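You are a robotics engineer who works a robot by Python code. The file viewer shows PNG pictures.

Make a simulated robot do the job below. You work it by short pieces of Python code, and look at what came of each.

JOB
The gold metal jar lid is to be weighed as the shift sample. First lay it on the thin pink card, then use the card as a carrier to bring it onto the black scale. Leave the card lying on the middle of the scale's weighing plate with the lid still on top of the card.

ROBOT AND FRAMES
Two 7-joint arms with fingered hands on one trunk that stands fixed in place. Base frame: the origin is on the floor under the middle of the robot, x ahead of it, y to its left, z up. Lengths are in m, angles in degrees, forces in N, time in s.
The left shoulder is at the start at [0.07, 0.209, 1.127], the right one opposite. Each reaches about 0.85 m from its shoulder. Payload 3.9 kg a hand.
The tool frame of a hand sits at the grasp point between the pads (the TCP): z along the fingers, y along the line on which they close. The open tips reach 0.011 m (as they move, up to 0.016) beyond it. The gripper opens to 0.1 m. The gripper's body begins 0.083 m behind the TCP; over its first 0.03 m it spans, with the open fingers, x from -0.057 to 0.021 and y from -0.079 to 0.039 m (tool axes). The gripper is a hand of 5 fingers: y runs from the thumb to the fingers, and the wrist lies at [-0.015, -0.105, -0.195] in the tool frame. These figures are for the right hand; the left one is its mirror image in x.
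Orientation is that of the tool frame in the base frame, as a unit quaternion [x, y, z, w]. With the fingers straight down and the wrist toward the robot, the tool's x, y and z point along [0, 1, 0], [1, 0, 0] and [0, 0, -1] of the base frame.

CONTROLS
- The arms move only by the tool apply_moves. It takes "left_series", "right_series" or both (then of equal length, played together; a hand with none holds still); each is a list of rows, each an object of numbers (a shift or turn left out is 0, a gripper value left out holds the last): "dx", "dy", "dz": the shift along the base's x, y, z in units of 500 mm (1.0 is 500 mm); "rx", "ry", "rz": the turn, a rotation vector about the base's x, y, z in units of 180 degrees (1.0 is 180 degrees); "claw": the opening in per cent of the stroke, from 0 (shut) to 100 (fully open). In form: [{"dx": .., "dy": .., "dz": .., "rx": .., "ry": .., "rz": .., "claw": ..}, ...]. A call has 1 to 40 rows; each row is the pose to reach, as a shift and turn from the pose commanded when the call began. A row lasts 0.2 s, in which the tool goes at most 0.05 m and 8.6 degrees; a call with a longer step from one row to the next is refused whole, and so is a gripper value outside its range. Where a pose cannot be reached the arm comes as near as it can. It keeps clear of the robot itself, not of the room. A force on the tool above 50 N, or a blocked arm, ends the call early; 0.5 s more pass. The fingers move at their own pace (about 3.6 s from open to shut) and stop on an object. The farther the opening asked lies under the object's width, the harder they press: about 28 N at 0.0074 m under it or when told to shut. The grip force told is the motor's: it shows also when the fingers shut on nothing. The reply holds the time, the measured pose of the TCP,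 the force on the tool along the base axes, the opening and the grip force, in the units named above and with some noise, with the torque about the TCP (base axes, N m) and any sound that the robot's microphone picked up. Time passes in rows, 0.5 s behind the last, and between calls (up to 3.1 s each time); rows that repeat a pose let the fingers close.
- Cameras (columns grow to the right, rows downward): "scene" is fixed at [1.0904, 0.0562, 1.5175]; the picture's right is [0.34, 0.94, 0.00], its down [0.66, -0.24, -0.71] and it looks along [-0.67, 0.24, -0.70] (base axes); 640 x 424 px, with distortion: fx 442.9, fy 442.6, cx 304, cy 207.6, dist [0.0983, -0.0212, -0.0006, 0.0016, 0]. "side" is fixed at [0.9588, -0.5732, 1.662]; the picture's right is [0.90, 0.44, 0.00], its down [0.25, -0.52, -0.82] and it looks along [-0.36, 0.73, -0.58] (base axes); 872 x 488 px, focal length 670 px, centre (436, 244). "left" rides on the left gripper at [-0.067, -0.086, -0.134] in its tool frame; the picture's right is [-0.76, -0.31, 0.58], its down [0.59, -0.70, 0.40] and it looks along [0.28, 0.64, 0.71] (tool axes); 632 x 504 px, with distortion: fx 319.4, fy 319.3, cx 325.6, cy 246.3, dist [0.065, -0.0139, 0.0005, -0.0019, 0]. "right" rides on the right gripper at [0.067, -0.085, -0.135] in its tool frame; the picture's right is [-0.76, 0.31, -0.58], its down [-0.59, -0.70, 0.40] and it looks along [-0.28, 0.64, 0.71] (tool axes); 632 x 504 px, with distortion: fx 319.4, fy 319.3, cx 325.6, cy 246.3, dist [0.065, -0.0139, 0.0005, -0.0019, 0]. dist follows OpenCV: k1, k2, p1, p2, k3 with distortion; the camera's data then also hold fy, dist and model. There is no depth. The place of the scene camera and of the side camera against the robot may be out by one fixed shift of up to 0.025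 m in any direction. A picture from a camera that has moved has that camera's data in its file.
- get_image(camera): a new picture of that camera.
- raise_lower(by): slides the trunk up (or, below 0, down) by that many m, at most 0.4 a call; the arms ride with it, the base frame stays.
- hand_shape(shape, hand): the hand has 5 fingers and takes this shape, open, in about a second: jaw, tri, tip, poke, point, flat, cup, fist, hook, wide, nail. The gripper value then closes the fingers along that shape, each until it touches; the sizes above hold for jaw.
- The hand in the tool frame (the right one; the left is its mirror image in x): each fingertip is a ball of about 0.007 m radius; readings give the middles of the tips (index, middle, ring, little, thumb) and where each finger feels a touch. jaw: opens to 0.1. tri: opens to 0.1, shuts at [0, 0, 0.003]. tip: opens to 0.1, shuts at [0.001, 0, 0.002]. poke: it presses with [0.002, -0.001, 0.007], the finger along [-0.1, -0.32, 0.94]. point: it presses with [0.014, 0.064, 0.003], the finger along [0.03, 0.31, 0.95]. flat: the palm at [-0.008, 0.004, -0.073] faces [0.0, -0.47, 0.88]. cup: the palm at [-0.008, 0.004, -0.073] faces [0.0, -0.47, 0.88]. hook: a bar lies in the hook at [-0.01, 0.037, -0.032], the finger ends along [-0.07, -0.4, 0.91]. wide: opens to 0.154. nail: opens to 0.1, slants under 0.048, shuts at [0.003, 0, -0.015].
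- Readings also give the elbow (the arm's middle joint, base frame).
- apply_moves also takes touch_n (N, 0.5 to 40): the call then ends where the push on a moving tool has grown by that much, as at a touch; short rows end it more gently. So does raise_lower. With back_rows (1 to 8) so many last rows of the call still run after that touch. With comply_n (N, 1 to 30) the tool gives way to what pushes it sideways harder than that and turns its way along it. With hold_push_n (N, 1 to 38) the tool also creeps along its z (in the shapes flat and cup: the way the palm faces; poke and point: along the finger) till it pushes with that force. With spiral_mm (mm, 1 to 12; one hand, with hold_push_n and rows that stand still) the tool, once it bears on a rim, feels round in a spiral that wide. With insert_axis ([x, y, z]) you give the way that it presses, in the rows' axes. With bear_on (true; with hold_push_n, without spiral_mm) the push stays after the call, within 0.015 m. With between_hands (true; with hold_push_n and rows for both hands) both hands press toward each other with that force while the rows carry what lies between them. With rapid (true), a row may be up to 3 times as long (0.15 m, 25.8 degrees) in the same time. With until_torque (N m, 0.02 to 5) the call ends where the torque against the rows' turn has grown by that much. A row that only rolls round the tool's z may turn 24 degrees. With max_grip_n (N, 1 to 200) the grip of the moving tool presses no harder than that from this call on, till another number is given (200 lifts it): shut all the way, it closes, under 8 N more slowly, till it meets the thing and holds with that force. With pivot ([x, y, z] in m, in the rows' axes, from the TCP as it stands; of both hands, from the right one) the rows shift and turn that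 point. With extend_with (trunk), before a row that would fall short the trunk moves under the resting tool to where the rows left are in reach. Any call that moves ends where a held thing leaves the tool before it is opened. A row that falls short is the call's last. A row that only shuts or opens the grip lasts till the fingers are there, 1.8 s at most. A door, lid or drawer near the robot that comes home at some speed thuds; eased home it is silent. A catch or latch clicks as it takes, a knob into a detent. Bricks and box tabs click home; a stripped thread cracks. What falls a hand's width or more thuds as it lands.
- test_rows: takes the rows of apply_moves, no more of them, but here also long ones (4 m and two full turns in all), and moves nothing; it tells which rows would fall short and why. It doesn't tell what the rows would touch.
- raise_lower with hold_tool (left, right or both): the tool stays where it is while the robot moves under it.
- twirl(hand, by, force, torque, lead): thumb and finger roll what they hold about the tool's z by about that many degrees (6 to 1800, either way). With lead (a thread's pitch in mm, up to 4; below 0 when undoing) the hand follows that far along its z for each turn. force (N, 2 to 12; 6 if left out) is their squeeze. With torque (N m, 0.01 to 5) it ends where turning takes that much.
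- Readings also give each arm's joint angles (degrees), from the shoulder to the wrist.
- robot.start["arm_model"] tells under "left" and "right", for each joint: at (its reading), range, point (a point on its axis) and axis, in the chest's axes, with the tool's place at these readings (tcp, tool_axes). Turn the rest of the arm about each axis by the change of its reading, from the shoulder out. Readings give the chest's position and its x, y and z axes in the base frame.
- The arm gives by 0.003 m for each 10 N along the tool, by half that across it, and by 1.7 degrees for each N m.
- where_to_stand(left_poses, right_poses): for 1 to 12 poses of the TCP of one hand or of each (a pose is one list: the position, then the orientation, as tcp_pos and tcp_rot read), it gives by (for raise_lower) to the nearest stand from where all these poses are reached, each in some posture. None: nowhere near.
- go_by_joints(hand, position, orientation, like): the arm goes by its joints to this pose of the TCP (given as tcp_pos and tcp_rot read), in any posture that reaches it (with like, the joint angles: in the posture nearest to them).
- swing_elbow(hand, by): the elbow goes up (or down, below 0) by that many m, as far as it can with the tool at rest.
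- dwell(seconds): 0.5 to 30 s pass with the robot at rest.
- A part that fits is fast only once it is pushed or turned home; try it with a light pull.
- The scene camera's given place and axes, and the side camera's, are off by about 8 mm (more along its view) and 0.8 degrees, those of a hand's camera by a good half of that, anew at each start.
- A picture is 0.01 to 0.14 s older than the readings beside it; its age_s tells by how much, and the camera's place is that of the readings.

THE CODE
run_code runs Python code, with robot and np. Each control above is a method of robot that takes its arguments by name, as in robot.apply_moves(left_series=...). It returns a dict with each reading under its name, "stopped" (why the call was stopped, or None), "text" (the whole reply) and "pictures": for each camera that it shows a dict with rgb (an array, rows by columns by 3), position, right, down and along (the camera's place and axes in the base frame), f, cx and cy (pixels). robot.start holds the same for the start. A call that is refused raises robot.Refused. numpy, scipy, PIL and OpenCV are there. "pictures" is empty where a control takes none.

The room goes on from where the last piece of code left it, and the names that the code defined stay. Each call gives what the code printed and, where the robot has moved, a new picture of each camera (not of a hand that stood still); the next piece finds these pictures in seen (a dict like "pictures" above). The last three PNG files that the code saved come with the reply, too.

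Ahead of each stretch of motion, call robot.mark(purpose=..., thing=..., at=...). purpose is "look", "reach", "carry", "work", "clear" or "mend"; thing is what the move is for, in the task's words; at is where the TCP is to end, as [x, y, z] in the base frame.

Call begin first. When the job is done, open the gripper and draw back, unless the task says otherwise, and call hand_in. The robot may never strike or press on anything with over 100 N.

Request:
begin()

```text
The code runs in /workdir/runs/start0.
clock: 0.0
left_tcp_pos: [0.3463, 0.4886, 1.0995]
left_tcp_rot: [0.521, 0.854, 0.001, 0.0]
left_wrist_force: [-0.5, 0.0, 0.7]
left_torque: [0.0, 0.01, -0.06]
left_grip_width: 0.1
left_gripper_force: 0.0
left_shape: jaw
left_fingertips: [[-0.0062, 0.0553, 0.0001], [0.0117, 0.0572, 0.0042], [0.0279, 0.0579, 0.0004], [0.0426, 0.054, -0.0213], [0.0002, -0.0581, 0.0033]]
left_joint angles: [131.0, 114.7, 91.9, 124.7, -59.1, -126.2, 74.2]
left_elbow: [-0.0026, 0.4834, 1.0701]
right_tcp_pos: [0.5984, 0.0005, 1.0624]
right_tcp_rot: [0.521, 0.854, 0.0, 0.0]
right_wrist_force: [-0.7, 0.1, -0.3]
right_torque: [-0.04, 0.01, 0.0]
right_grip_width: 0.0998
right_gripper_force: 0.0
right_shape: jaw
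right_fingertips: [[0.0062, 0.0544, 0.0003], [-0.0104, 0.0569, 0.004], [-0.0275, 0.0563, 0.0001], [-0.0427, 0.0522, -0.0205], [-0.0008, -0.0573, 0.0026]]
right_joint angles: [154.6, -3.1, 20.8, 90.3, 6.8, -32.5, 0.3]
right_elbow: [0.2172, -0.1834, 1.375]
trunk travel left (down, up): [-0.769, 0.071]
chest position: [-0.0011, -0.0001, 1.1267]
chest axes: [[1.0, 0.0, 0.0], [0.0, 1.0, 0.0], [0.0, 0.0, 1.0]]
at 0 s; pictures: scene, right, left, side
```

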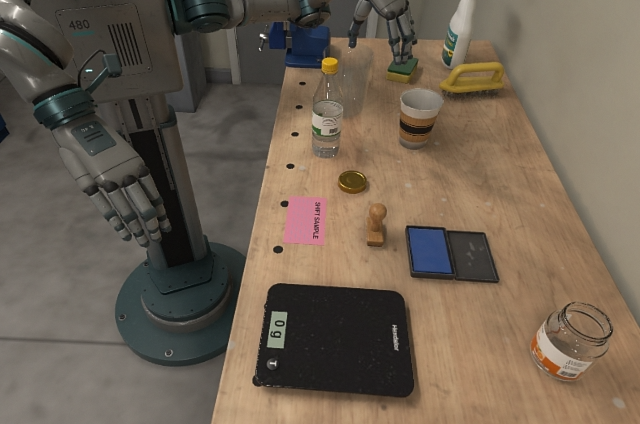

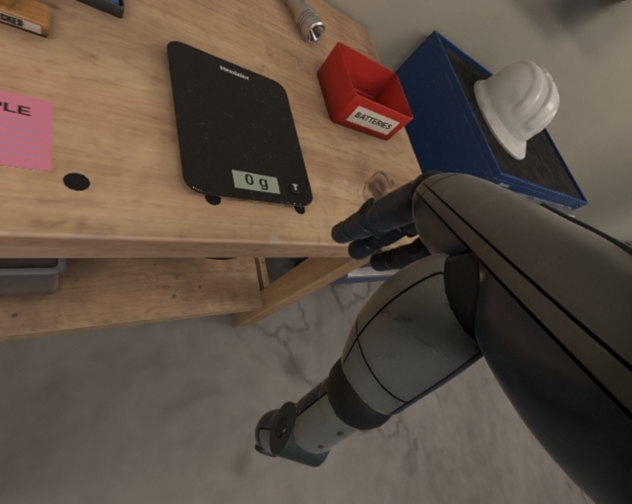

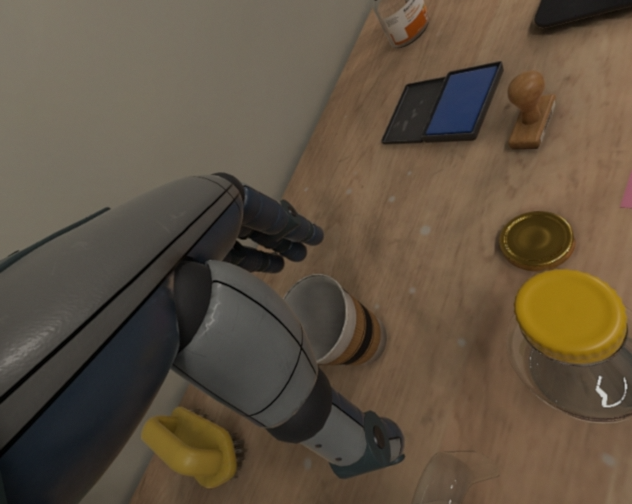

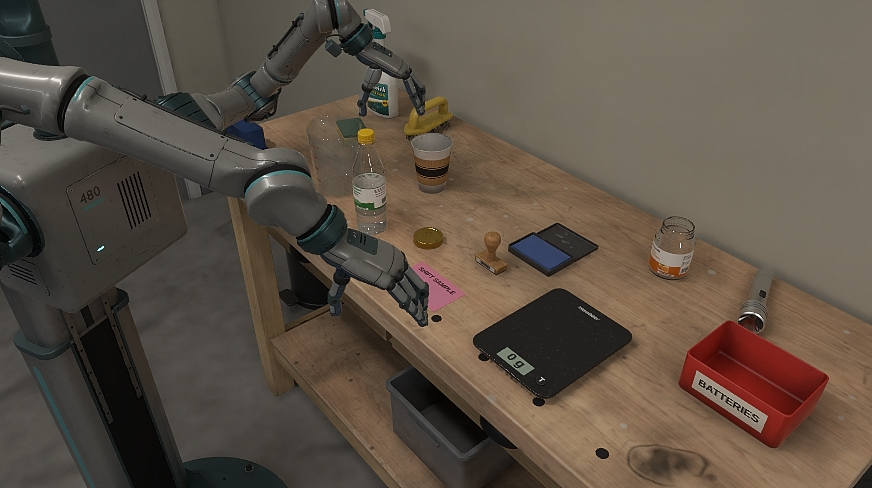

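```python
import numpy as np, cv2
from PIL import Image
s=robot.start
print(s.keys())
for k,v in s['pictures'].items():
    print(k,{a:(b if a!='rgb' else b.shape) for a,b in v.items()})
print(s['arm_model'])
P0=s['pictures']
def up(p,box,name,k=4):
    im=Image.fromarray(p['rgb']).crop(box); im=im.resize((im.width*k,im.height*k),Image.LANCZOS); im.save(name)
up(P0['scene'],(230,150,470,410),'a.png',4)
up(P0['side'],(380,200,660,420),'b.png',4)
up(P0['right'],(0,0,360,280),'c.png',3)
```

```text
dict_keys(['stopped', 'text', 'clock', 'left_tcp_pos', 'left_tcp_rot', 'left_wrist_force', 'left_torque', 'left_grip_width', 'left_gripper_force', 'left_shape', 'left_fingertips', 'left_joint angles', 'left_elbow', 'right_tcp_pos', 'right_tcp_rot', 'right_wrist_force', 'right_torque', 'right_grip_width', 'right_gripper_force', 'right_shape', 'right_fingertips', 'right_joint angles', 'right_elbow', 'trunk travel left (down, up)', 'chest position', 'chest axes', 'pictures', 'arm_model'])
scene {'position': array([1.0904, 0.0562, 1.5175]), 'right': array([0.3401, 0.9404, 0.    ]), 'down': array([ 0.6589, -0.2383, -0.7134]), 'along': array([-0.6709,  0.2426, -0.7007]), 'f': 442.9, 'cx': 304.0, 'cy': 207.6, 'fy': 442.6, 'dist': array([ 0.0983, -0.0212, -0.0006,  0.0016,  0.    ]), 'model': 'radial', 'age_s': 0.08, 'rgb': (424, 640, 3)}
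right {'position': array([0.4919, 0.0196, 1.1984]), 'right': array([ 0.6172, -0.5349,  0.577 ]), 'down': array([-0.3581, -0.844 , -0.3992]), 'along': array([ 0.7005,  0.0399, -0.7125]), 'f': 319.4, 'cx': 325.6, 'cy': 246.3, 'fy': 319.3, 'dist': array([ 0.065 , -0.0139,  0.0005, -0.0019,  0.    ]), 'model': 'radial', 'age_s': 0.045, 'rgb': (504, 632, 3)}
left {'position': array([0.3021, 0.3894, 1.2343]), 'right': array([ 0.0717, -0.8124, -0.5787]), 'down': array([-0.8942,  0.2046, -0.3981]), 'along': array([ 0.4418,  0.5461, -0.7118]), 'f': 319.4, 'cx': 325.6, 'cy': 246.3, 'fy': 319.3, 'dist': array([ 0.065 , -0.0139,  0.0005, -0.0019,  0.    ]), 'model': 'radial', 'age_s': 0.028, 'rgb': (504, 632, 3)}
side {'position': array([ 0.9588, -0.5732,  1.662 ]), 'right': array([0.8987, 0.4386, 0.    ]), 'down': array([ 0.2535, -0.5193, -0.8161]), 'along': array([-0.3579,  0.7334, -0.5779]), 'f': 670.4, 'cx': 436.0, 'cy': 244.0, 'age_s': 0.094, 'rgb': (488, 872, 3)}
{'left': {'at': [131.05, 114.68, 91.92, 124.68, -59.11, -126.17, 74.18], 'range': [[-66.0, 170.0], [-23.0, 147.0], [-147.0, 147.0], [2.0, 144.0], [-164.0, 164.0], [-164.0, 164.0], [-172.0, 172.0]], 'point': [[0.07, 0.1395, 0.0], [0.07, 0.2087, 0.0], [0.0428, 0.2873, -0.0237], [-0.0011, 0.4829, -0.0605], [0.0805, 0.4934, 0.0152], [0.2464, 0.4536, 0.168], [0.2759, 0.4687, 0.1241]], 'axis': [[0.0, -1.0, 0.0], [-0.6567, 0.0, 0.7542], [0.3148, -0.9087, 0.2741], [0.6793, 0.014, -0.7337], [-0.7243, 0.1739, -0.6672], [-0.7521, -0.651, -0.1028], [-0.5358, -0.2754, 0.7982]], 'slides': [False, False, False, False, False, False, False], 'tcp': [0.347, 0.4884, -0.0268], 'tool_axes': [[-0.4564, 0.8898, 0.0007], [0.8898, 0.4564, 0.0008], [0.0004, 0.0009, -1.0]]}, 'right': {'at': [154.58, -3.13, 20.81, 90.34, 6.81, -32.55, 0.34], 'range':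 [[-66.0, 170.0], [-23.0, 147.0], [-147.0, 147.0], [2.0, 144.0], [-164.0, 164.0], [-164.0, 164.0], [-172.0, 172.0]], 'point': [[0.07, -0.1395, 0.0], [0.07, -0.2088, 0.0], [0.107, -0.204, 0.078], [0.2183, -0.1825, 0.2474], [0.321, -0.1426, 0.2284], [0.5119, -0.0614, 0.1313], [0.5413, -0.0463, 0.0874]], 'axis': [[0.0, -1.0, 0.0], [0.9032, 0.0, -0.4292], [0.4285, 0.0545, 0.9019], [-0.3428, 0.9334, 0.1064], [0.8334, 0.3545, -0.424], [0.6671, -0.631, -0.3959], [0.5355, 0.2746, -0.7986]], 'slides': [False, False, False, False, False, False, False], 'tcp': [0.5987, -0.0001, -0.0637], 'tool_axes': [[-0.4568, 0.8896, -0.0005], [0.8896, 0.4568, 0.0], [0.0002, -0.0004, -1.0]]}}
at 0 s; pictures: a.png, b.png, c.png
```

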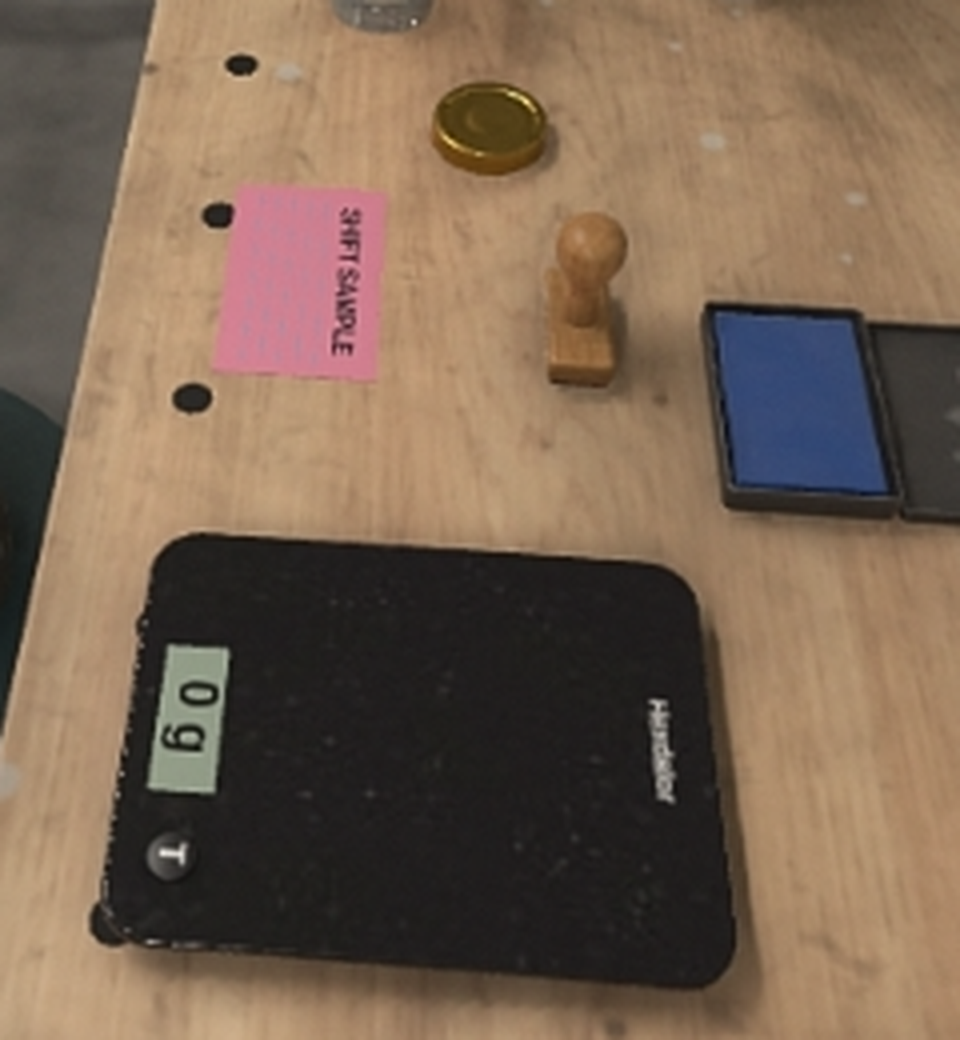

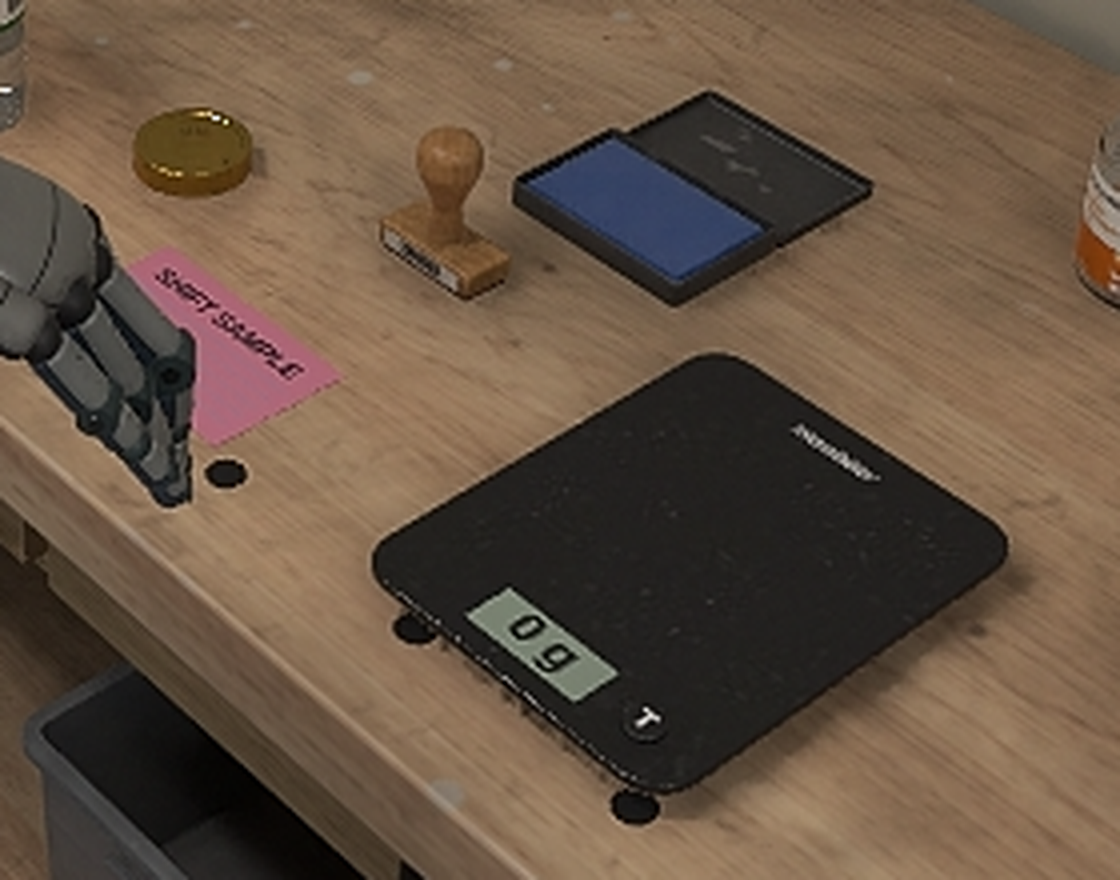

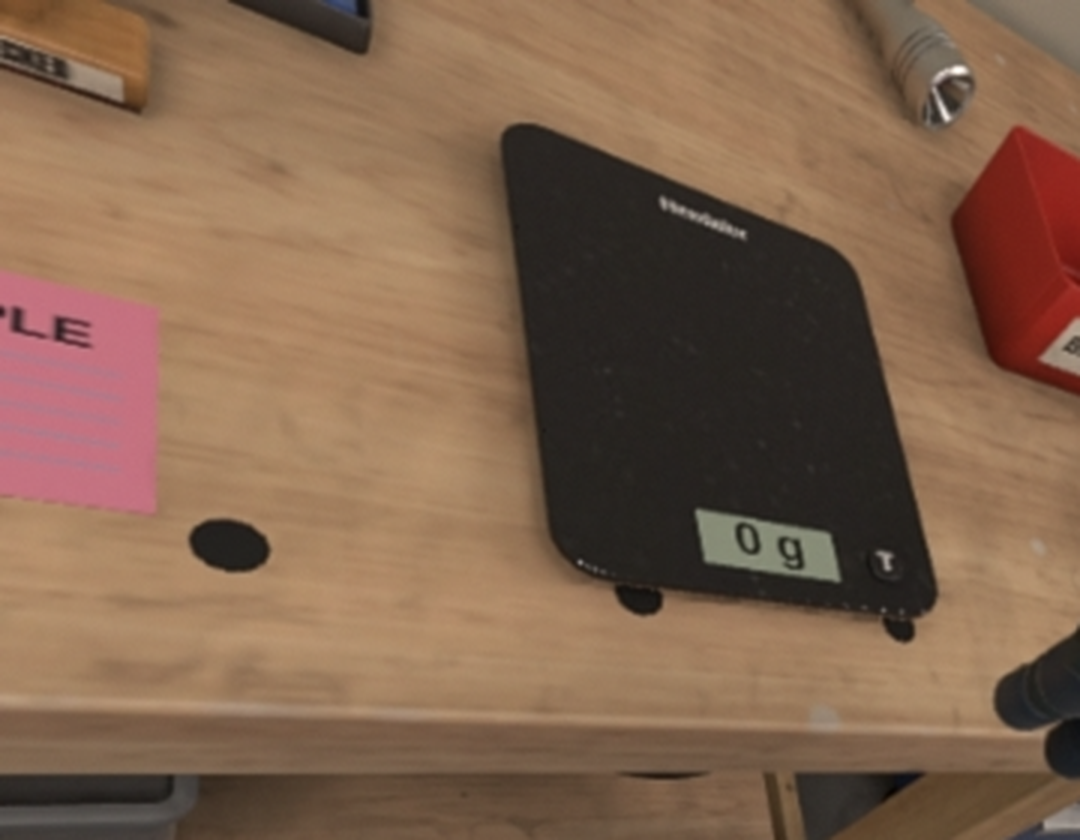

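```python
up(P0['left'],(352,0,632,300),'a.png',4)
up(P0['scene'],(30,90,200,260),'b.png',6)
up(P0['side'],(280,180,480,340),'c.png',6)
def ray(p,u,v):
    K=np.array([[p['f'],0,p['cx']],[0,p.get('fy',p['f']),p['cy']],[0,0,1]])
    d=p.get('dist',np.zeros(5))
    x,y=cv2.undistortPoints(np.array([[[u,v]]],float),K,np.array(d,float))[0,0]
    r=x*p['right']+y*p['down']+p['along']
    return np.array(p['position']),r/np.linalg.norm(r)
def proj(p,X):
    X=np.atleast_2d(X)-p['position']
    c=np.stack([X@p['right'],X@p['down'],X@p['along']],1)
    K=np.array([[p['f'],0,p['cx']],[0,p.get('fy',p['f']),p['cy']],[0,0,1]])
    uv,_=cv2.projectPoints(c,np.zeros(3),np.zeros(3),K,np.array(p.get('dist',np.zeros(5)),float))
    return uv[:,0]
def tri(obs):
    A=np.zeros((3,3));b=np.zeros(3)
    rs=[ray(p,u,v) for p,u,v in obs]
    for o,d in rs:
        M=np.eye(3)-np.outer(d,d);A+=M;b+=M@o
    X=np.linalg.solve(A,b)
    return X,[np.linalg.norm(np.cross(X-o,d)) for o,d in rs]
def onz(p,u,v,z):
    o,d=ray(p,u,v);return o+d*(z-o[2])/d[2]
np.set_printoptions(precision=4,suppress=True)
sc=lambda x,y:(P0['scene'],230+x/4-.5,150+y/4-.5)
sd=lambda x,y:(P0['side'],380+x/4-.5,200+y/4-.5)
rt=lambda x,y:(P0['right'],x/3-.5,y/3-.5)
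print(tri([sc(192,398),sd(226,473),rt(230,545)]))
print(tri([sc(213,371),sd(216,446),rt(156,514)]))
print(tri([sc(376,381),sd(342,378),rt(159,309)]))
print(tri([sc(171,855),sd(647,718),rt(886,561)]))
print(tri([sc(192,398),sd(226,473)]),tri([sc(192,398),rt(230,545)]),tri([sd(226,473),rt(230,545)]))
```

```text
(array([0.5814, 0.1916, 0.8999]), [np.float64(0.003523145776141395), np.float64(0.005522755698504891), np.float64(0.00373560368904621)])
(array([0.5701, 0.2048, 0.9004]), [np.float64(0.0028076156515407778), np.float64(0.005549732129957267), np.float64(0.003926725079652828)])
(array([0.5996, 0.2733, 0.8976]), [np.float64(0.001940754203479135), np.float64(0.005291721059789248), np.float64(0.0038408811531876388)])
(array([0.7907, 0.1221, 0.9122]), [np.float64(0.006896306333251207), np.float64(0.007097055028026929), np.float64(0.004746411931180307)])
(array([0.5889, 0.1871, 0.9095]), [np.float64(0.0020503499264464204), np.float64(0.0020503499264463362)]) (array([0.5792, 0.1906, 0.8955]), [np.float64(0.0014489849567323812), np.float64(0.0014489849567323146)]) (array([0.5806, 0.1951, 0.8981]), [np.float64(0.004226476439285495), np.float64(0.004226476439285447)])
at 0 s; pictures: a.png, b.png, c.png
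```

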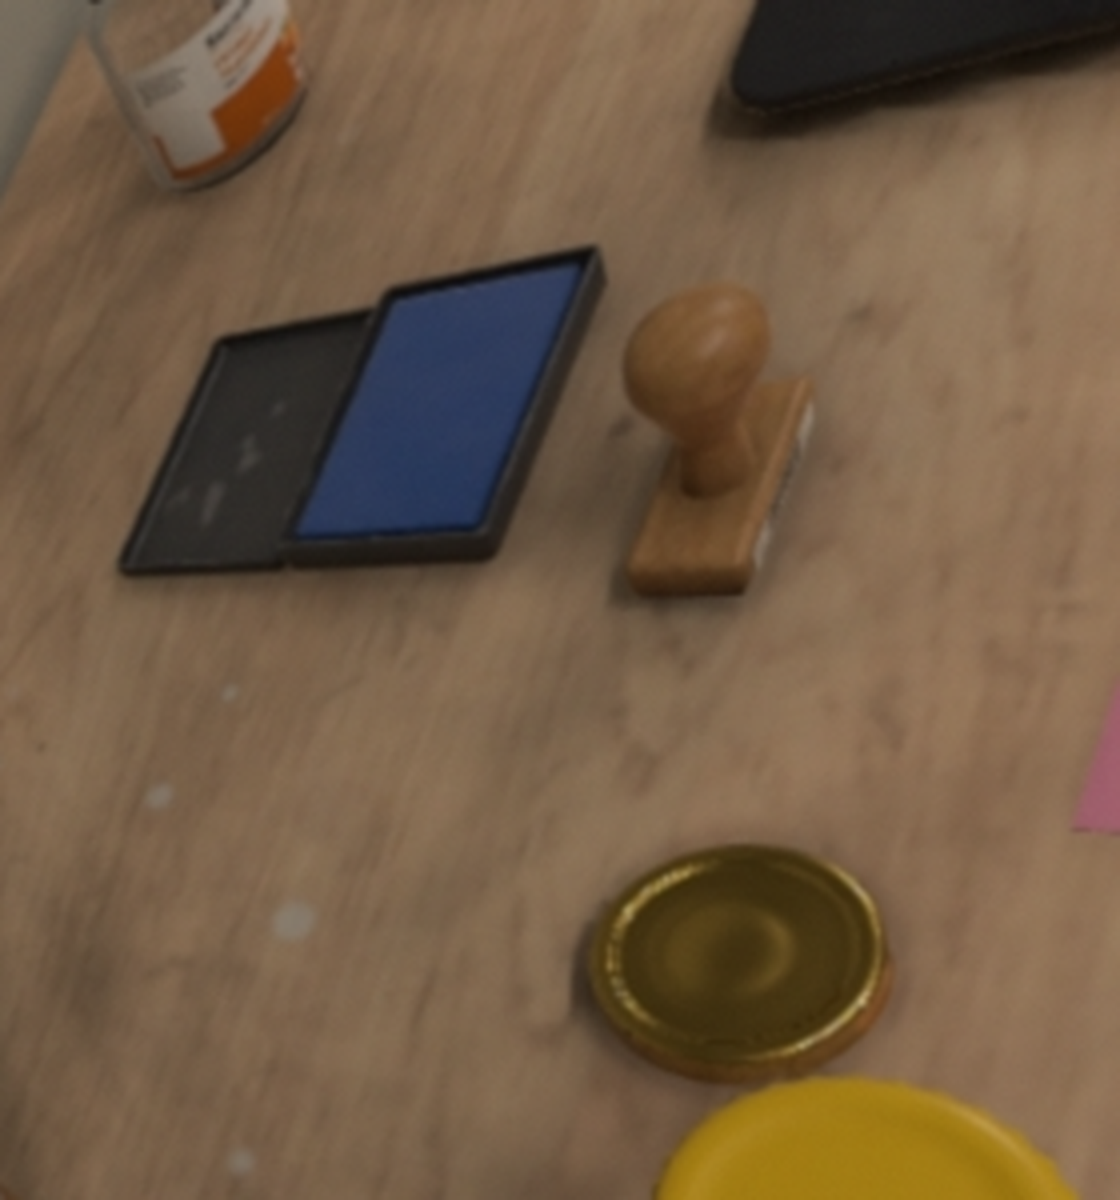

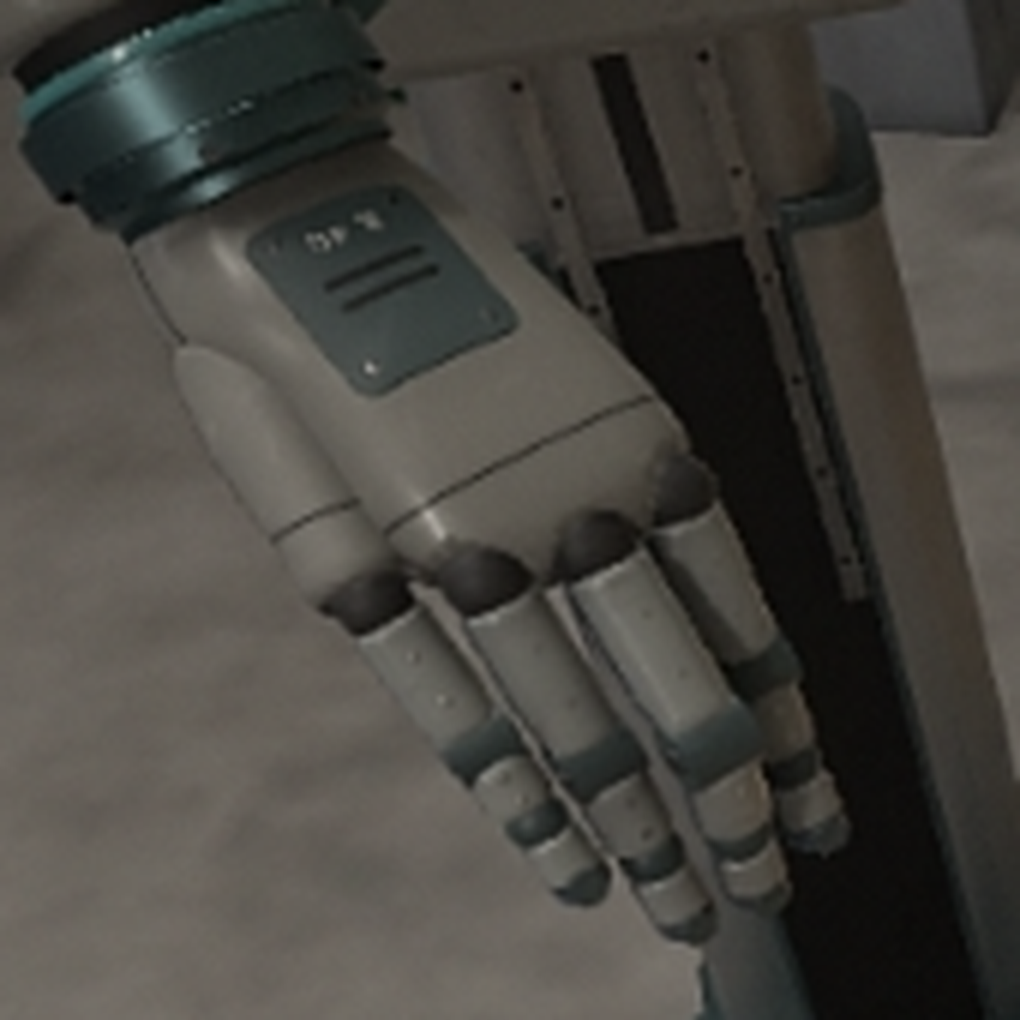

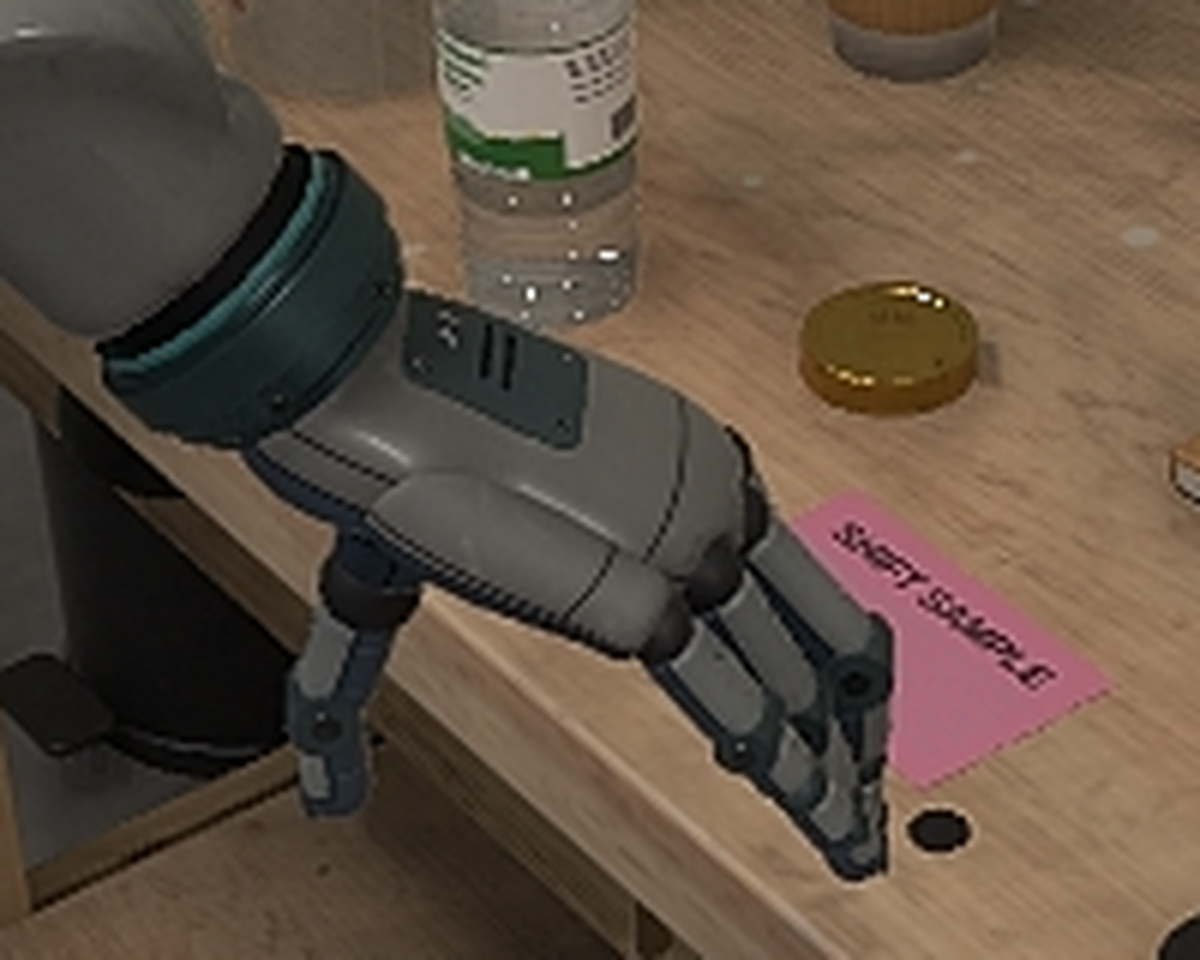

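```python
from scipy.spatial.transform import Rotation as R
from scipy.optimize import least_squares
S=lambda x,y:('scene',230+x/4-.5,150+y/4-.5)
D=lambda x,y:('side',380+x/4-.5,200+y/4-.5)
Rr=lambda x,y:('right',x/3-.5,y/3-.5)
L=lambda x,y:('left',352+x/4-.5,y/4-.5)
pts={
'A':(1,[S(712,141),D(360,77),L(293,920)]),
'B':(1,[S(855,199),D(503,65),L(159,797)]),
'C':(1,[S(846,259),D(546,106),L(230,692)]),
'dark':(1,[S(660,398),D(547,267),L(623,428)]),
'cFL':(1,[S(387,193),D(170,245),L(1072,830)]),
'hole':(1,[S(192,398),D(226,473),Rr(230,545)]),
'cNR':(1,[S(213,371),D(216,446),Rr(156,514)]),
'cFR':(1,[S(376,381),D(342,378),Rr(159,309)]),
'hole2':(1,[D(415,627),Rr(639,598)]),
'hole3':(1,[S(113,922),D(635,806),Rr(899,626)]),
'T':(0,[S(171,855),D(647,718),Rr(886,561)]),
'd1':(0,[S(167,645),D(466,614),Rr(704,563)]),
'd2':(0,[S(230,648),D(508,587),Rr(696,509)]),
'd3':(0,[S(216,793),D(619,674),Rr(832,533)]),
'd4':(0,[S(148,789),D(578,702),Rr(842,583)]),
'ink1':(0,[S(728,487),D(680,281),L(585,263)]),
'ink2':(0,[S(714,314),D(526,184),L(478,526)]),
'ink3':(0,[S(855,320),D(615,136),L(297,537)]),
'ink4':(0,[S(888,493),D(767,229),L(389,302)]),
'knob':(0,[S(592,246),D(450,157),L(698,358)]),
}
def tipsw(r,h):
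    return np.array(r[h+'_tcp_pos'])+R.from_quat(r[h+'_tcp_rot']).apply(r[h+'_fingertips'])
tw=tipsw(s,'right')
known=[(tw[3],('scene',30+578/6-.5,90+880/6-.5)),(tw[2],('scene',30+686/6-.5,90+915/6-.5)),(tw[1],('scene',30+757/6-.5,90+882/6-.5)),(tw[0],('scene',30+818/6-.5,90+826/6-.5)),(tw[4],('side',280+334/6-.5,180+788/6-.5))]
for X,(c,u,v) in known: print(c,proj(P0[c],X),u,v)
print(proj(P0['side'],tipsw(s,'left')),proj(P0['scene'],tipsw(s,'left')))
up(P0['side'],(340,60,450,140),'a.png',8)
up(P0['scene'],(335,0,435,80),'b.png',8)
```

```text
scene [[139.515  243.4618]] 125.83333333333333 236.16666666666666
scene [[155.5195 248.8294]] 143.83333333333331 242.0
scene [[167.4521 243.7807]] 155.66666666666669 236.5
scene [[176.1337 234.3163]] 165.83333333333334 227.16666666666666
side [[339.0894 321.3053]] 335.1666666666667 310.83333333333337
[[421.0924 119.6261]
 [422.0486 117.6761]
 [422.3371 112.4973]
 [420.2157  99.4141]
 [363.6836 120.3421]] [[402.5105  70.0038]
 [408.2713  68.9286]
 [413.6278  64.1747]
 [418.2533  50.1288]
 [357.8717  52.5783]]
at 0 s; pictures: a.png, b.png
```

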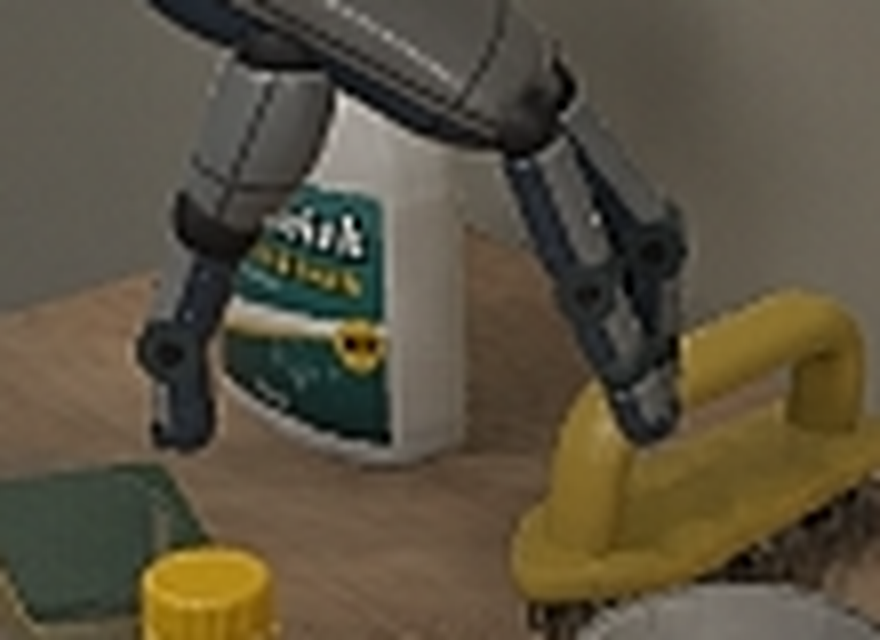

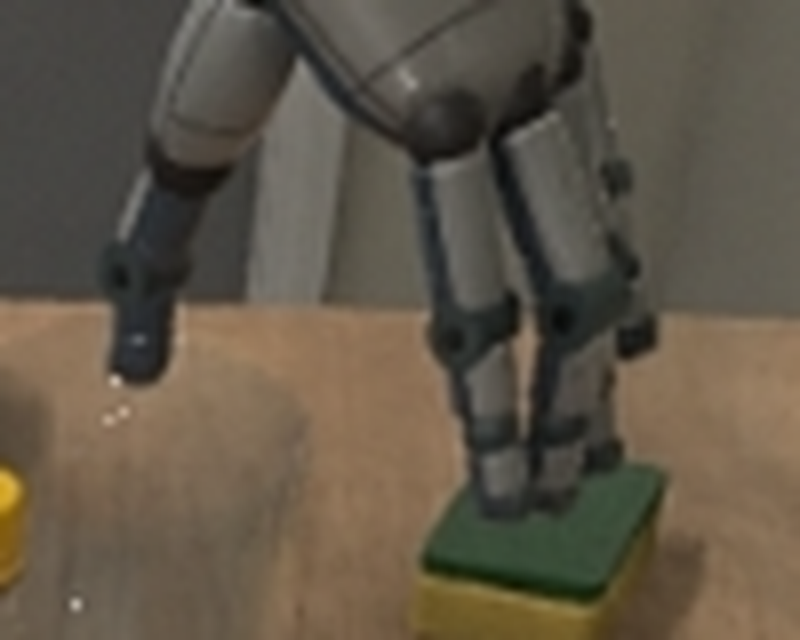

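```python
tl=tipsw(s,'left')
known+= [(tl[4],('side',340+182/8-.5,60+425/8-.5)),(tl[0],('side',340+645/8-.5,60+420/8-.5)),(tl[4],('scene',335+139/8-.5,360/8-.5)),(tl[0],('scene',335+502/8-.5,495/8-.5)),(tl[1],('scene',335+552/8-.5,488/8-.5))]
cams=['scene','side','left','right']
def adj(p,d):
    q=dict(p);Rm=R.from_rotvec(d[3:])
    q['position']=p['position']+d[:3]
    for k in('right','down','along'):q[k]=Rm.apply(p[k])
    return q
names=list(pts)
X0=np.array([tri([(P0[c],u,v) for c,u,v in pts[n][1]])[0] for n in names])
def res(x):
    C={c:adj(P0[c],x[6*i:6*i+6]) for i,c in enumerate(cams)}
    zt=x[24];X=x[25:].reshape(-1,3);r=[]
    for i,c in enumerate(cams):
        sp,sr=(0.014,0.6) if i<2 else (0.003,0.35)
        r+=list(x[6*i:6*i+3]/sp)+list(np.degrees(x[6*i+3:6*i+6])/sr)
    for n,Xi in zip(names,X):
        if pts[n][0]: r.append((Xi[2]-zt)/0.0003)
        for c,u,v in pts[n][1]: r+=list((proj(C[c],Xi)[0]-[u,v])/0.5)
    for Xk,(c,u,v) in known: r+=list((proj(C[c],Xk)[0]-[u,v])/1.0)
    return np.array(r)
sol=least_squares(res,np.r_[np.zeros(24),0.9,X0.ravel()],loss='soft_l1')
x=sol.x;print(x[:24].reshape(4,6),x[24],np.sqrt(np.mean(sol.fun**2)))
cov=np.linalg.inv(sol.jac.T@sol.jac);print('sd z',np.sqrt(cov[24,24]),np.sqrt(np.diag(cov))[25+12:25+15])
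DC={c:x[6*i:6*i+6] for i,c in enumerate(cams)}
C0={c:adj(P0[c],DC[c]) for c in cams}
LM=dict(zip(names,x[25:].reshape(-1,3)))
for n in names: print(n,LM[n])
ZT=x[24]
f=lambda o,z=None: onz(C0[o[0]],o[1],o[2],ZT if z is None else z)
print('cNL',f(S(239,185)))
print('edge',f(S(155,0)),f(S(80,365)),f(S(0,745)),f(Rr(0,702)),f(Rr(500,715)),f(Rr(950,730)),f(D(0,425)),f(D(530,875)))
print('lid top',tri([(C0[c],u,v) for c,u,v in [S(489,120),D(192,142),L(738,952)]]))
```

```text
[[-0.0011  0.0066 -0.0171  0.0033 -0.003  -0.0064]
 [ 0.0064 -0.0023 -0.0127 -0.     -0.0019  0.0028]
 [ 0.0035  0.005  -0.0003 -0.0017  0.0004  0.0049]
 [ 0.0009  0.0007  0.001  -0.0028 -0.003  -0.0002]] 0.881441426283553 0.5884080676794221
sd z 0.0019443353787449854 [0.0019 0.0017 0.002 ]
A [0.5115 0.5097 0.8815]
B [0.5739 0.5544 0.8814]
C [0.6089 0.5268 0.8815]
dark [0.6576 0.3987 0.8815]
cFL [0.489  0.3353 0.8814]
hole [0.5851 0.2004 0.8814]
cNR [0.5734 0.2139 0.8814]
cFR [0.6041 0.2825 0.8814]
hole2 [0.6937 0.1503 0.8814]
hole3 [0.8037 0.1014 0.8814]
T [0.7979 0.1258 0.9022]
d1 [0.7152 0.1492 0.8992]
d2 [0.7251 0.1712 0.8998]
d3 [0.7804 0.1466 0.8999]
d4 [0.7707 0.1245 0.8997]
ink1 [0.7203 0.3989 0.8941]
ink2 [0.6295 0.4404 0.8941]
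ink3 [0.655  0.4969 0.8949]
ink4 [0.745  0.457  0.8948]
knob [0.6111 0.38   0.9418]
cNL [0.4582 0.2661 0.8814]
edge [0.295  0.2712 0.8814] [0.5484 0.1577 0.8814] [0.7236 0.0791 0.8814] [0.5232 0.1687 0.8814] [0.6252 0.1241 0.8814] [0.7953 0.0479 0.8814] [0.4827 0.1849 0.8814] [0.7802 0.0537 0.8814]
lid top (array([0.468 , 0.4003, 0.8939]), [np.float64(0.0003706524364356336), np.float64(0.0004404480989841568), np.float64(0.0005996961387341358)])
at 0 s; pictures: none, as the robot has not moved
```

```python
E=np.array([f(S(155,0)),f(S(80,365)),f(S(0,745)),f(Rr(0,702)),f(Rr(500,715)),f(Rr(950,730)),f(D(0,425)),f(D(530,875))])
k=np.polyfit(E[:,0],E[:,1],1);ang=np.arctan(k[0]);print(np.degrees(ang))
U=np.array([np.cos(ang),np.sin(ang),0]);N=np.array([-np.sin(ang),np.cos(ang),0]);Z=np.array([0,0,1.])
B=np.stack([U,N,Z])
tb=lambda p:np.asarray(p)@B.T
fb=lambda a,b,z:np.array([a,b,z])@B
print('edge',tb(E)[:,1])
print('card',tb([f(S(239,185)),LM['cNR'],LM['cFR'],LM['cFL']]))
for n in['T','d1','d2','d3','d4','knob','hole','hole2','hole3']:print(n,tb(LM[n]))
ZS=0.8997
print('scale left',tb([f(S(250,535),ZS),f(S(620,560),ZS),f(D(420,513),ZS),f(D(660,369),ZS)]))
print('scale far',tb([f(S(704,640),ZS),f(S(733,900),ZS),f(D(780,380),ZS),f(D(970,508),ZS),f(Rr(600,148),ZS),f(Rr(800,234),ZS)]))
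print('scale right',tb([f(Rr(868,310),ZS),f(Rr(930,560),ZS),f(S(250,950),ZS),f(S(620,981),ZS)]))
print('scale near',tb([f(S(140,660),ZS),f(S(108,860),ZS),f(D(420,608),ZS),f(D(620,770),ZS),f(Rr(680,585),ZS),f(Rr(860,606),ZS)]))
print('bottle cap',tb(tri([(C0['scene'],329.5,61),(C0['side'],366,131.5),(C0['left'],571,310)])[0]))
print('cup rim',tb(tri([(C0['scene'],421,98),(C0['side'],432,142)])[0]))
# lid overlay
def overlay(p,box,curves,k=8):
    im=np.array(Image.fromarray(p['rgb']).crop(box).resize(((box[2]-box[0])*k,(box[3]-box[1])*k),Image.LANCZOS))
    for c in curves:
        uv=(proj(p,c)+.5-box[:2])*k
        for q in uv: cv2.circle(im,(int(q[0]),int(q[1])),1,(0,255,255),-1)
    return im
def circ(c,r,z,n=60):
    t=np.linspace(0,2*np.pi,n);return np.stack([c[0]+r*np.cos(t),c[1]+r*np.sin(t),z+0*t],1)
LID=np.array([0.468,0.4003]);print(tb([*LID,0]))
cs=[circ(LID,0.028,ZT),circ(LID,0.028,ZT+0.012)]
Image.fromarray(np.hstack([overlay(C0['scene'],(327,157,377,207),cs,10),overlay(C0['side'],(403,213,453,263),cs,10),overlay(C0['left'],(487,190,587,290),cs,5)])).save('a.png')
```

```text
-24.037493812524485
edge [0.3679 0.3674 0.367  0.3672 0.368  0.3677 0.3654 0.3668]
card [[0.31   0.4297 0.8814]
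 [0.4365 0.429  0.8814]
 [0.4367 0.5041 0.8814]
 [0.3101 0.5054 0.8814]]
T [0.6775 0.4399 0.9022]
d1 [0.5923 0.4276 0.8992]
d2 [0.5925 0.4517 0.8998]
d3 [0.653  0.4518 0.8999]
d4 [0.6532 0.4276 0.8997]
knob [0.4033 0.596  0.9418]
hole [0.4527 0.4213 0.8814]
hole2 [0.5723 0.4198 0.8814]
hole3 [0.6927 0.42   0.8814]
scale left [[0.5391 0.4552 0.8997]
 [0.5404 0.6056 0.8997]
 [0.5384 0.4539 0.8997]
 [0.5378 0.5988 0.8997]]
scale far [[0.5752 0.6355 0.8997]
 [0.6781 0.6345 0.8997]
 [0.5765 0.6336 0.8997]
 [0.681  0.6304 0.8997]
 [0.579  0.635  0.8997]
 [0.6753 0.6322 0.8997]]
scale right [[0.7066 0.5962 0.8997]
 [0.7049 0.4468 0.8997]
 [0.7078 0.4697 0.8997]
 [0.7089 0.5938 0.8997]]
scale near [[0.6    0.4179 0.8997]
 [0.6799 0.4172 0.8997]
 [0.5786 0.4162 0.8997]
 [0.6872 0.4153 0.8997]
 [0.5808 0.4157 0.8997]
 [0.6596 0.4166 0.8997]]
bottle cap [0.1535 0.4983 1.0955]
cup rim [0.1091 0.6959 0.9949]
[0.2644 0.5562 0.    ]
at 0 s; pictures: a.png
```

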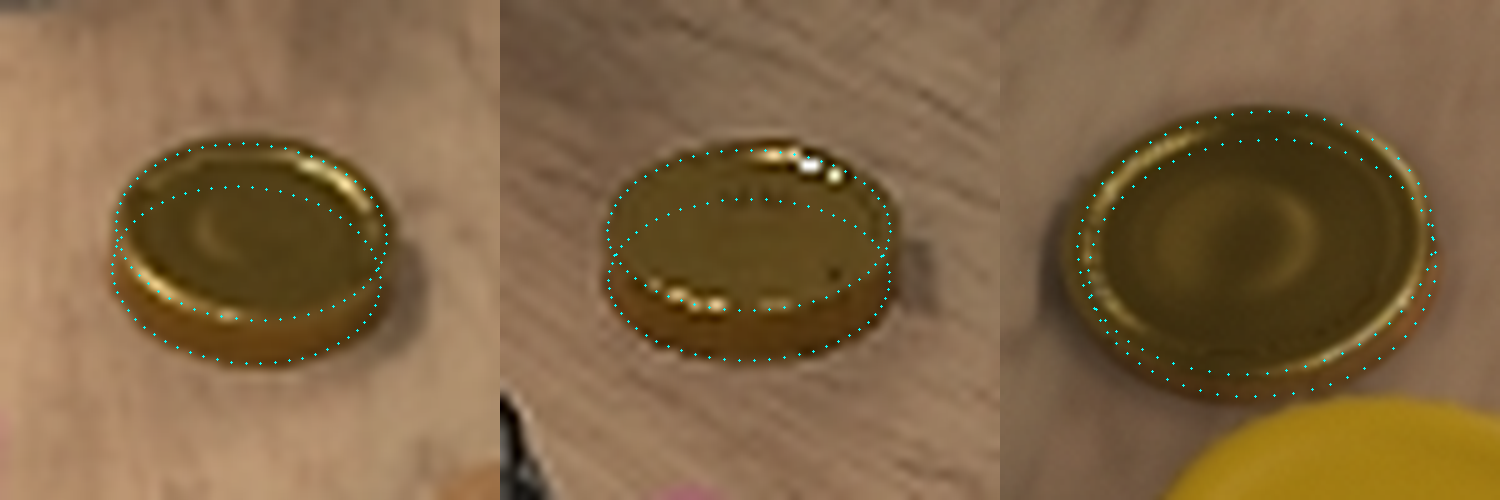

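```python
AM=s['arm_model']
def fk(h,q,chest):
    m=AM[h];Rm=R.identity();t=np.zeros(3);P=[]
    for p,a,q0,qi in zip(m['point'],m['axis'],m['at'],q):
        p=np.array(p);a=np.array(a)/np.linalg.norm(a)
        P.append(Rm.apply(p)+t)
        r=R.from_rotvec(a*np.radians(qi-q0))
        t=t+Rm.apply(p-r.apply(p));Rm=Rm*r
    return Rm.apply(m['tcp'])+t+chest,Rm*R.from_matrix(np.array(m['tool_axes']).T),np.array(P)+chest
RB=R.from_matrix(B.T)
def ori(phi,pitch=90,roll=0):
    # phi: heading in the bench frame; pitch 90 = fingers down, 0 = level with thumb below; roll: lean of wrist toward tool +x
    base=R.from_matrix(np.array([[0,1,0],[0,0,1],[1,0,0]]).T)
    return RB*R.from_euler('z',phi,degrees=True)*R.from_euler('y',pitch,degrees=True)*base*R.from_euler('y',-roll,degrees=True)
print(ori(51.2).as_quat())
cur={'p':np.array(s['right_tcp_pos']),'R':R.from_quat(s['right_tcp_rot'])}
def row(p,Rm,claw=None,base=None):
    base=base or cur
    d=(p-base['p'])/0.5;rv=(Rm*base['R'].inv()).as_rotvec()/np.pi
    o=dict(dx=d[0],dy=d[1],dz=d[2],rx=rv[0],ry=rv[1],rz=rv[2]);o={k:float(v) for k,v in o.items()}
    if claw is not None:o['claw']=float(claw)
    return o
BOT=fb(0.1535,0.4983,0);SH=np.array([0.069,-0.209,1.127])
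pl=np.array([*LID,ZT+0.016])
for phi,pitch,roll in [(100,90,0),(105,88,5),(110,88,10),(115,88,15),(120,88,20),(120,88,15),(125,88,20),(110,86,10)]:
    Rm=ori(phi,pitch,roll)
    w=pl+Rm.apply([-0.015,-0.105,-0.195]);c=pl+Rm.apply([0.067,-0.085,-0.135])
    print(phi,pitch,roll,'reach',round(np.linalg.norm(w-SH),3),'cam-bottle',round(np.linalg.norm((c-BOT)[:2]),3),round(c[2],3),'wrist-bottle',round(np.linalg.norm((w-BOT)[:2]),3))
    print('   ',robot.test_rows(right_series=[row(pl+[0,0,0.08],Rm),row(pl,Rm)])['text'])
q=np.array(AM['right']['at'])
for e in [2,10,15,20,25,30,35,40,50]:
    q[3]=e;P=fk('right',q,np.zeros(3))[2];print(e,np.linalg.norm(P[5]-P[1]))
up(P0['scene'],(20,30,180,170),'a.png',6)
up(P0['side'],(280,0,460,240),'b.png',4)
```

```text
[0.5213 0.8534 0.     0.    ]
100 90 0 reach 0.637 cam-bottle 0.07 1.032 wrist-bottle 0.15
    right hand would fall short: row 1, 2 (row 1: joint 2 at its end (1 is at the shoulder); short by 0.071 m and 8.0 degrees; no clear posture reaches the last pose from here; it does with the tool turned by [29.0, -7.0, 0.0] degrees about the base axes; with extend_with the robot looks for a place from which the rows are in reach)
right fingertips at the last pose, as now bent (base frame): [[0.476, 0.455, 0.899], [0.493, 0.452, 0.895], [0.509, 0.448, 0.899], [0.523, 0.441, 0.92], [0.454, 0.343, 0.896]]
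105 88 5 reach 0.628 cam-bottle 0.076 1.023 wrist-bottle 0.147
    right hand would fall short: row 1, 2 (row 1: joint 2 at its end (1 is at the shoulder); short by 0.058 m and 7.0 degrees; no clear posture reaches the last pose from here; it does with the tool turned by [29.0, -5.0, 3.0] degrees about the base axes; with extend_with the robot looks for a place from which the rows are in reach)
right fingertips at the last pose, as now bent (base frame): [[0.471, 0.455, 0.9], [0.488, 0.454, 0.898], [0.505, 0.451, 0.903], [0.517, 0.445, 0.925], [0.459, 0.343, 0.894]]
110 88 10 reach 0.624 cam-bottle 0.08 1.016 wrist-bottle 0.142
    right hand would fall short: row 1, 2 (row 1: the arm would meet the robot's body; short by 0.059 m and 9.0 degrees; no clear posture reaches the last pose from here; it does with the tool turned by [29.0, -2.0, 5.0] degrees about the base axes; with extend_with the robot looks for a place from which the rows are in reach)
right fingertips at the last pose, as now bent (base frame): [[0.466, 0.455, 0.9], [0.484, 0.456, 0.899], [0.5, 0.454, 0.905], [0.511, 0.449, 0.929], [0.465, 0.342, 0.894]]
115 88 15 reach 0.618 cam-bottle 0.087 1.007 wrist-bottle 0.138
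    right hand would fall short: row 1, 2 (row 1: joint 2 at its end (1 is at the shoulder); short by 0.047 m and 7.0 degrees; no clear posture reaches the last pose from here; it does with the tool turned by [10.0, -11.0, 2.0] degrees about the base axes; with extend_with the robot looks for a place from which the rows are in reach)
right fingertips at the last pose, as now bent (base frame): [[0.462, 0.455, 0.899], [0.479, 0.457, 0.9], [0.494, 0.457, 0.908], [0.504, 0.452, 0.932], [0.47, 0.342, 0.894]]
120 88 20 reach 0.611 cam-bottle 0.095 0.998 wrist-bottle 0.137
    right hand would fall short: row 1, 2 (row 1: joint 2 at its end (1 is at the shoulder); short by 0.035 m and 6.0 degrees; no clear posture reaches the last pose from here; it does with the tool turned by [11.0, -10.0, 3.0] degrees about the base axes; with extend_with the robot looks for a place from which the rows are in reach)
right fingertips at the last pose, as now bent (base frame): [[0.457, 0.454, 0.899], [0.474, 0.458, 0.901], [0.489, 0.459, 0.91], [0.496, 0.455, 0.935], [0.475, 0.342, 0.894]]
120 88 15 reach 0.622 cam-bottle 0.098 1.007 wrist-bottle 0.147
    right hand would fall short: row 1, 2 (row 1: joint 2 at its end (1 is at the shoulder); short by 0.047 m and 8.0 degrees; no clear posture reaches the last pose from here; it does with the tool turned by [11.0, -10.0, 2.0] degrees about the base axes; with extend_with the robot looks for a place from which the rows are in reach)
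right fingertips at the last pose, as now bent (base frame): [[0.457, 0.454, 0.899], [0.474, 0.458, 0.9], [0.489, 0.459, 0.908], [0.499, 0.455, 0.932], [0.475, 0.342, 0.894]]
125 88 20 reach 0.615 cam-bottle 0.106 0.998 wrist-bottle 0.146
    right hand would fall short: row 1, 2 (row 1: joint 2 at its end (1 is at the shoulder); short by 0.035 m and 6.0 degrees; no clear posture reaches the last pose from here; it does with the tool turned by [12.0, -9.0, 3.0] degrees about the base axes; with extend_with the robot looks for a place from which the rows are in reach)
right fingertips at the last pose, as now bent (base frame): [[0.452, 0.453, 0.899], [0.469, 0.458, 0.901], [0.483, 0.46, 0.91], [0.491, 0.457, 0.935], [0.48, 0.343, 0.894]]
110 86 10 reach 0.619 cam-bottle 0.084 1.013 wrist-bottle 0.146
    right hand would fall short: row 1, 2 (row 1: joint 2 at its end (1 is at the shoulder); short by 0.047 m and 7.0 degrees; no clear posture reaches the last pose from here; it does with the tool turned by [10.0, -11.0, 1.0] degrees about the base axes; with extend_with the robot looks for a place from which the rows are in reach)
right fingertips at the last pose, as now bent (base frame): [[0.466, 0.455, 0.901], [0.484, 0.456, 0.901], [0.5, 0.454, 0.907], [0.51, 0.448, 0.93], [0.465, 0.342, 0.892]]
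2 0.6258953081315773
10 0.6277693259169389
15 0.6273967262211443
20 0.6258369933455469
25 0.6230931500062241
30 0.6191705150015859
35 0.6140766951255388
40 0.6078215737218291
50 0.5918782515686373
at 0 s; pictures: scene, side, a.png, b.png
```

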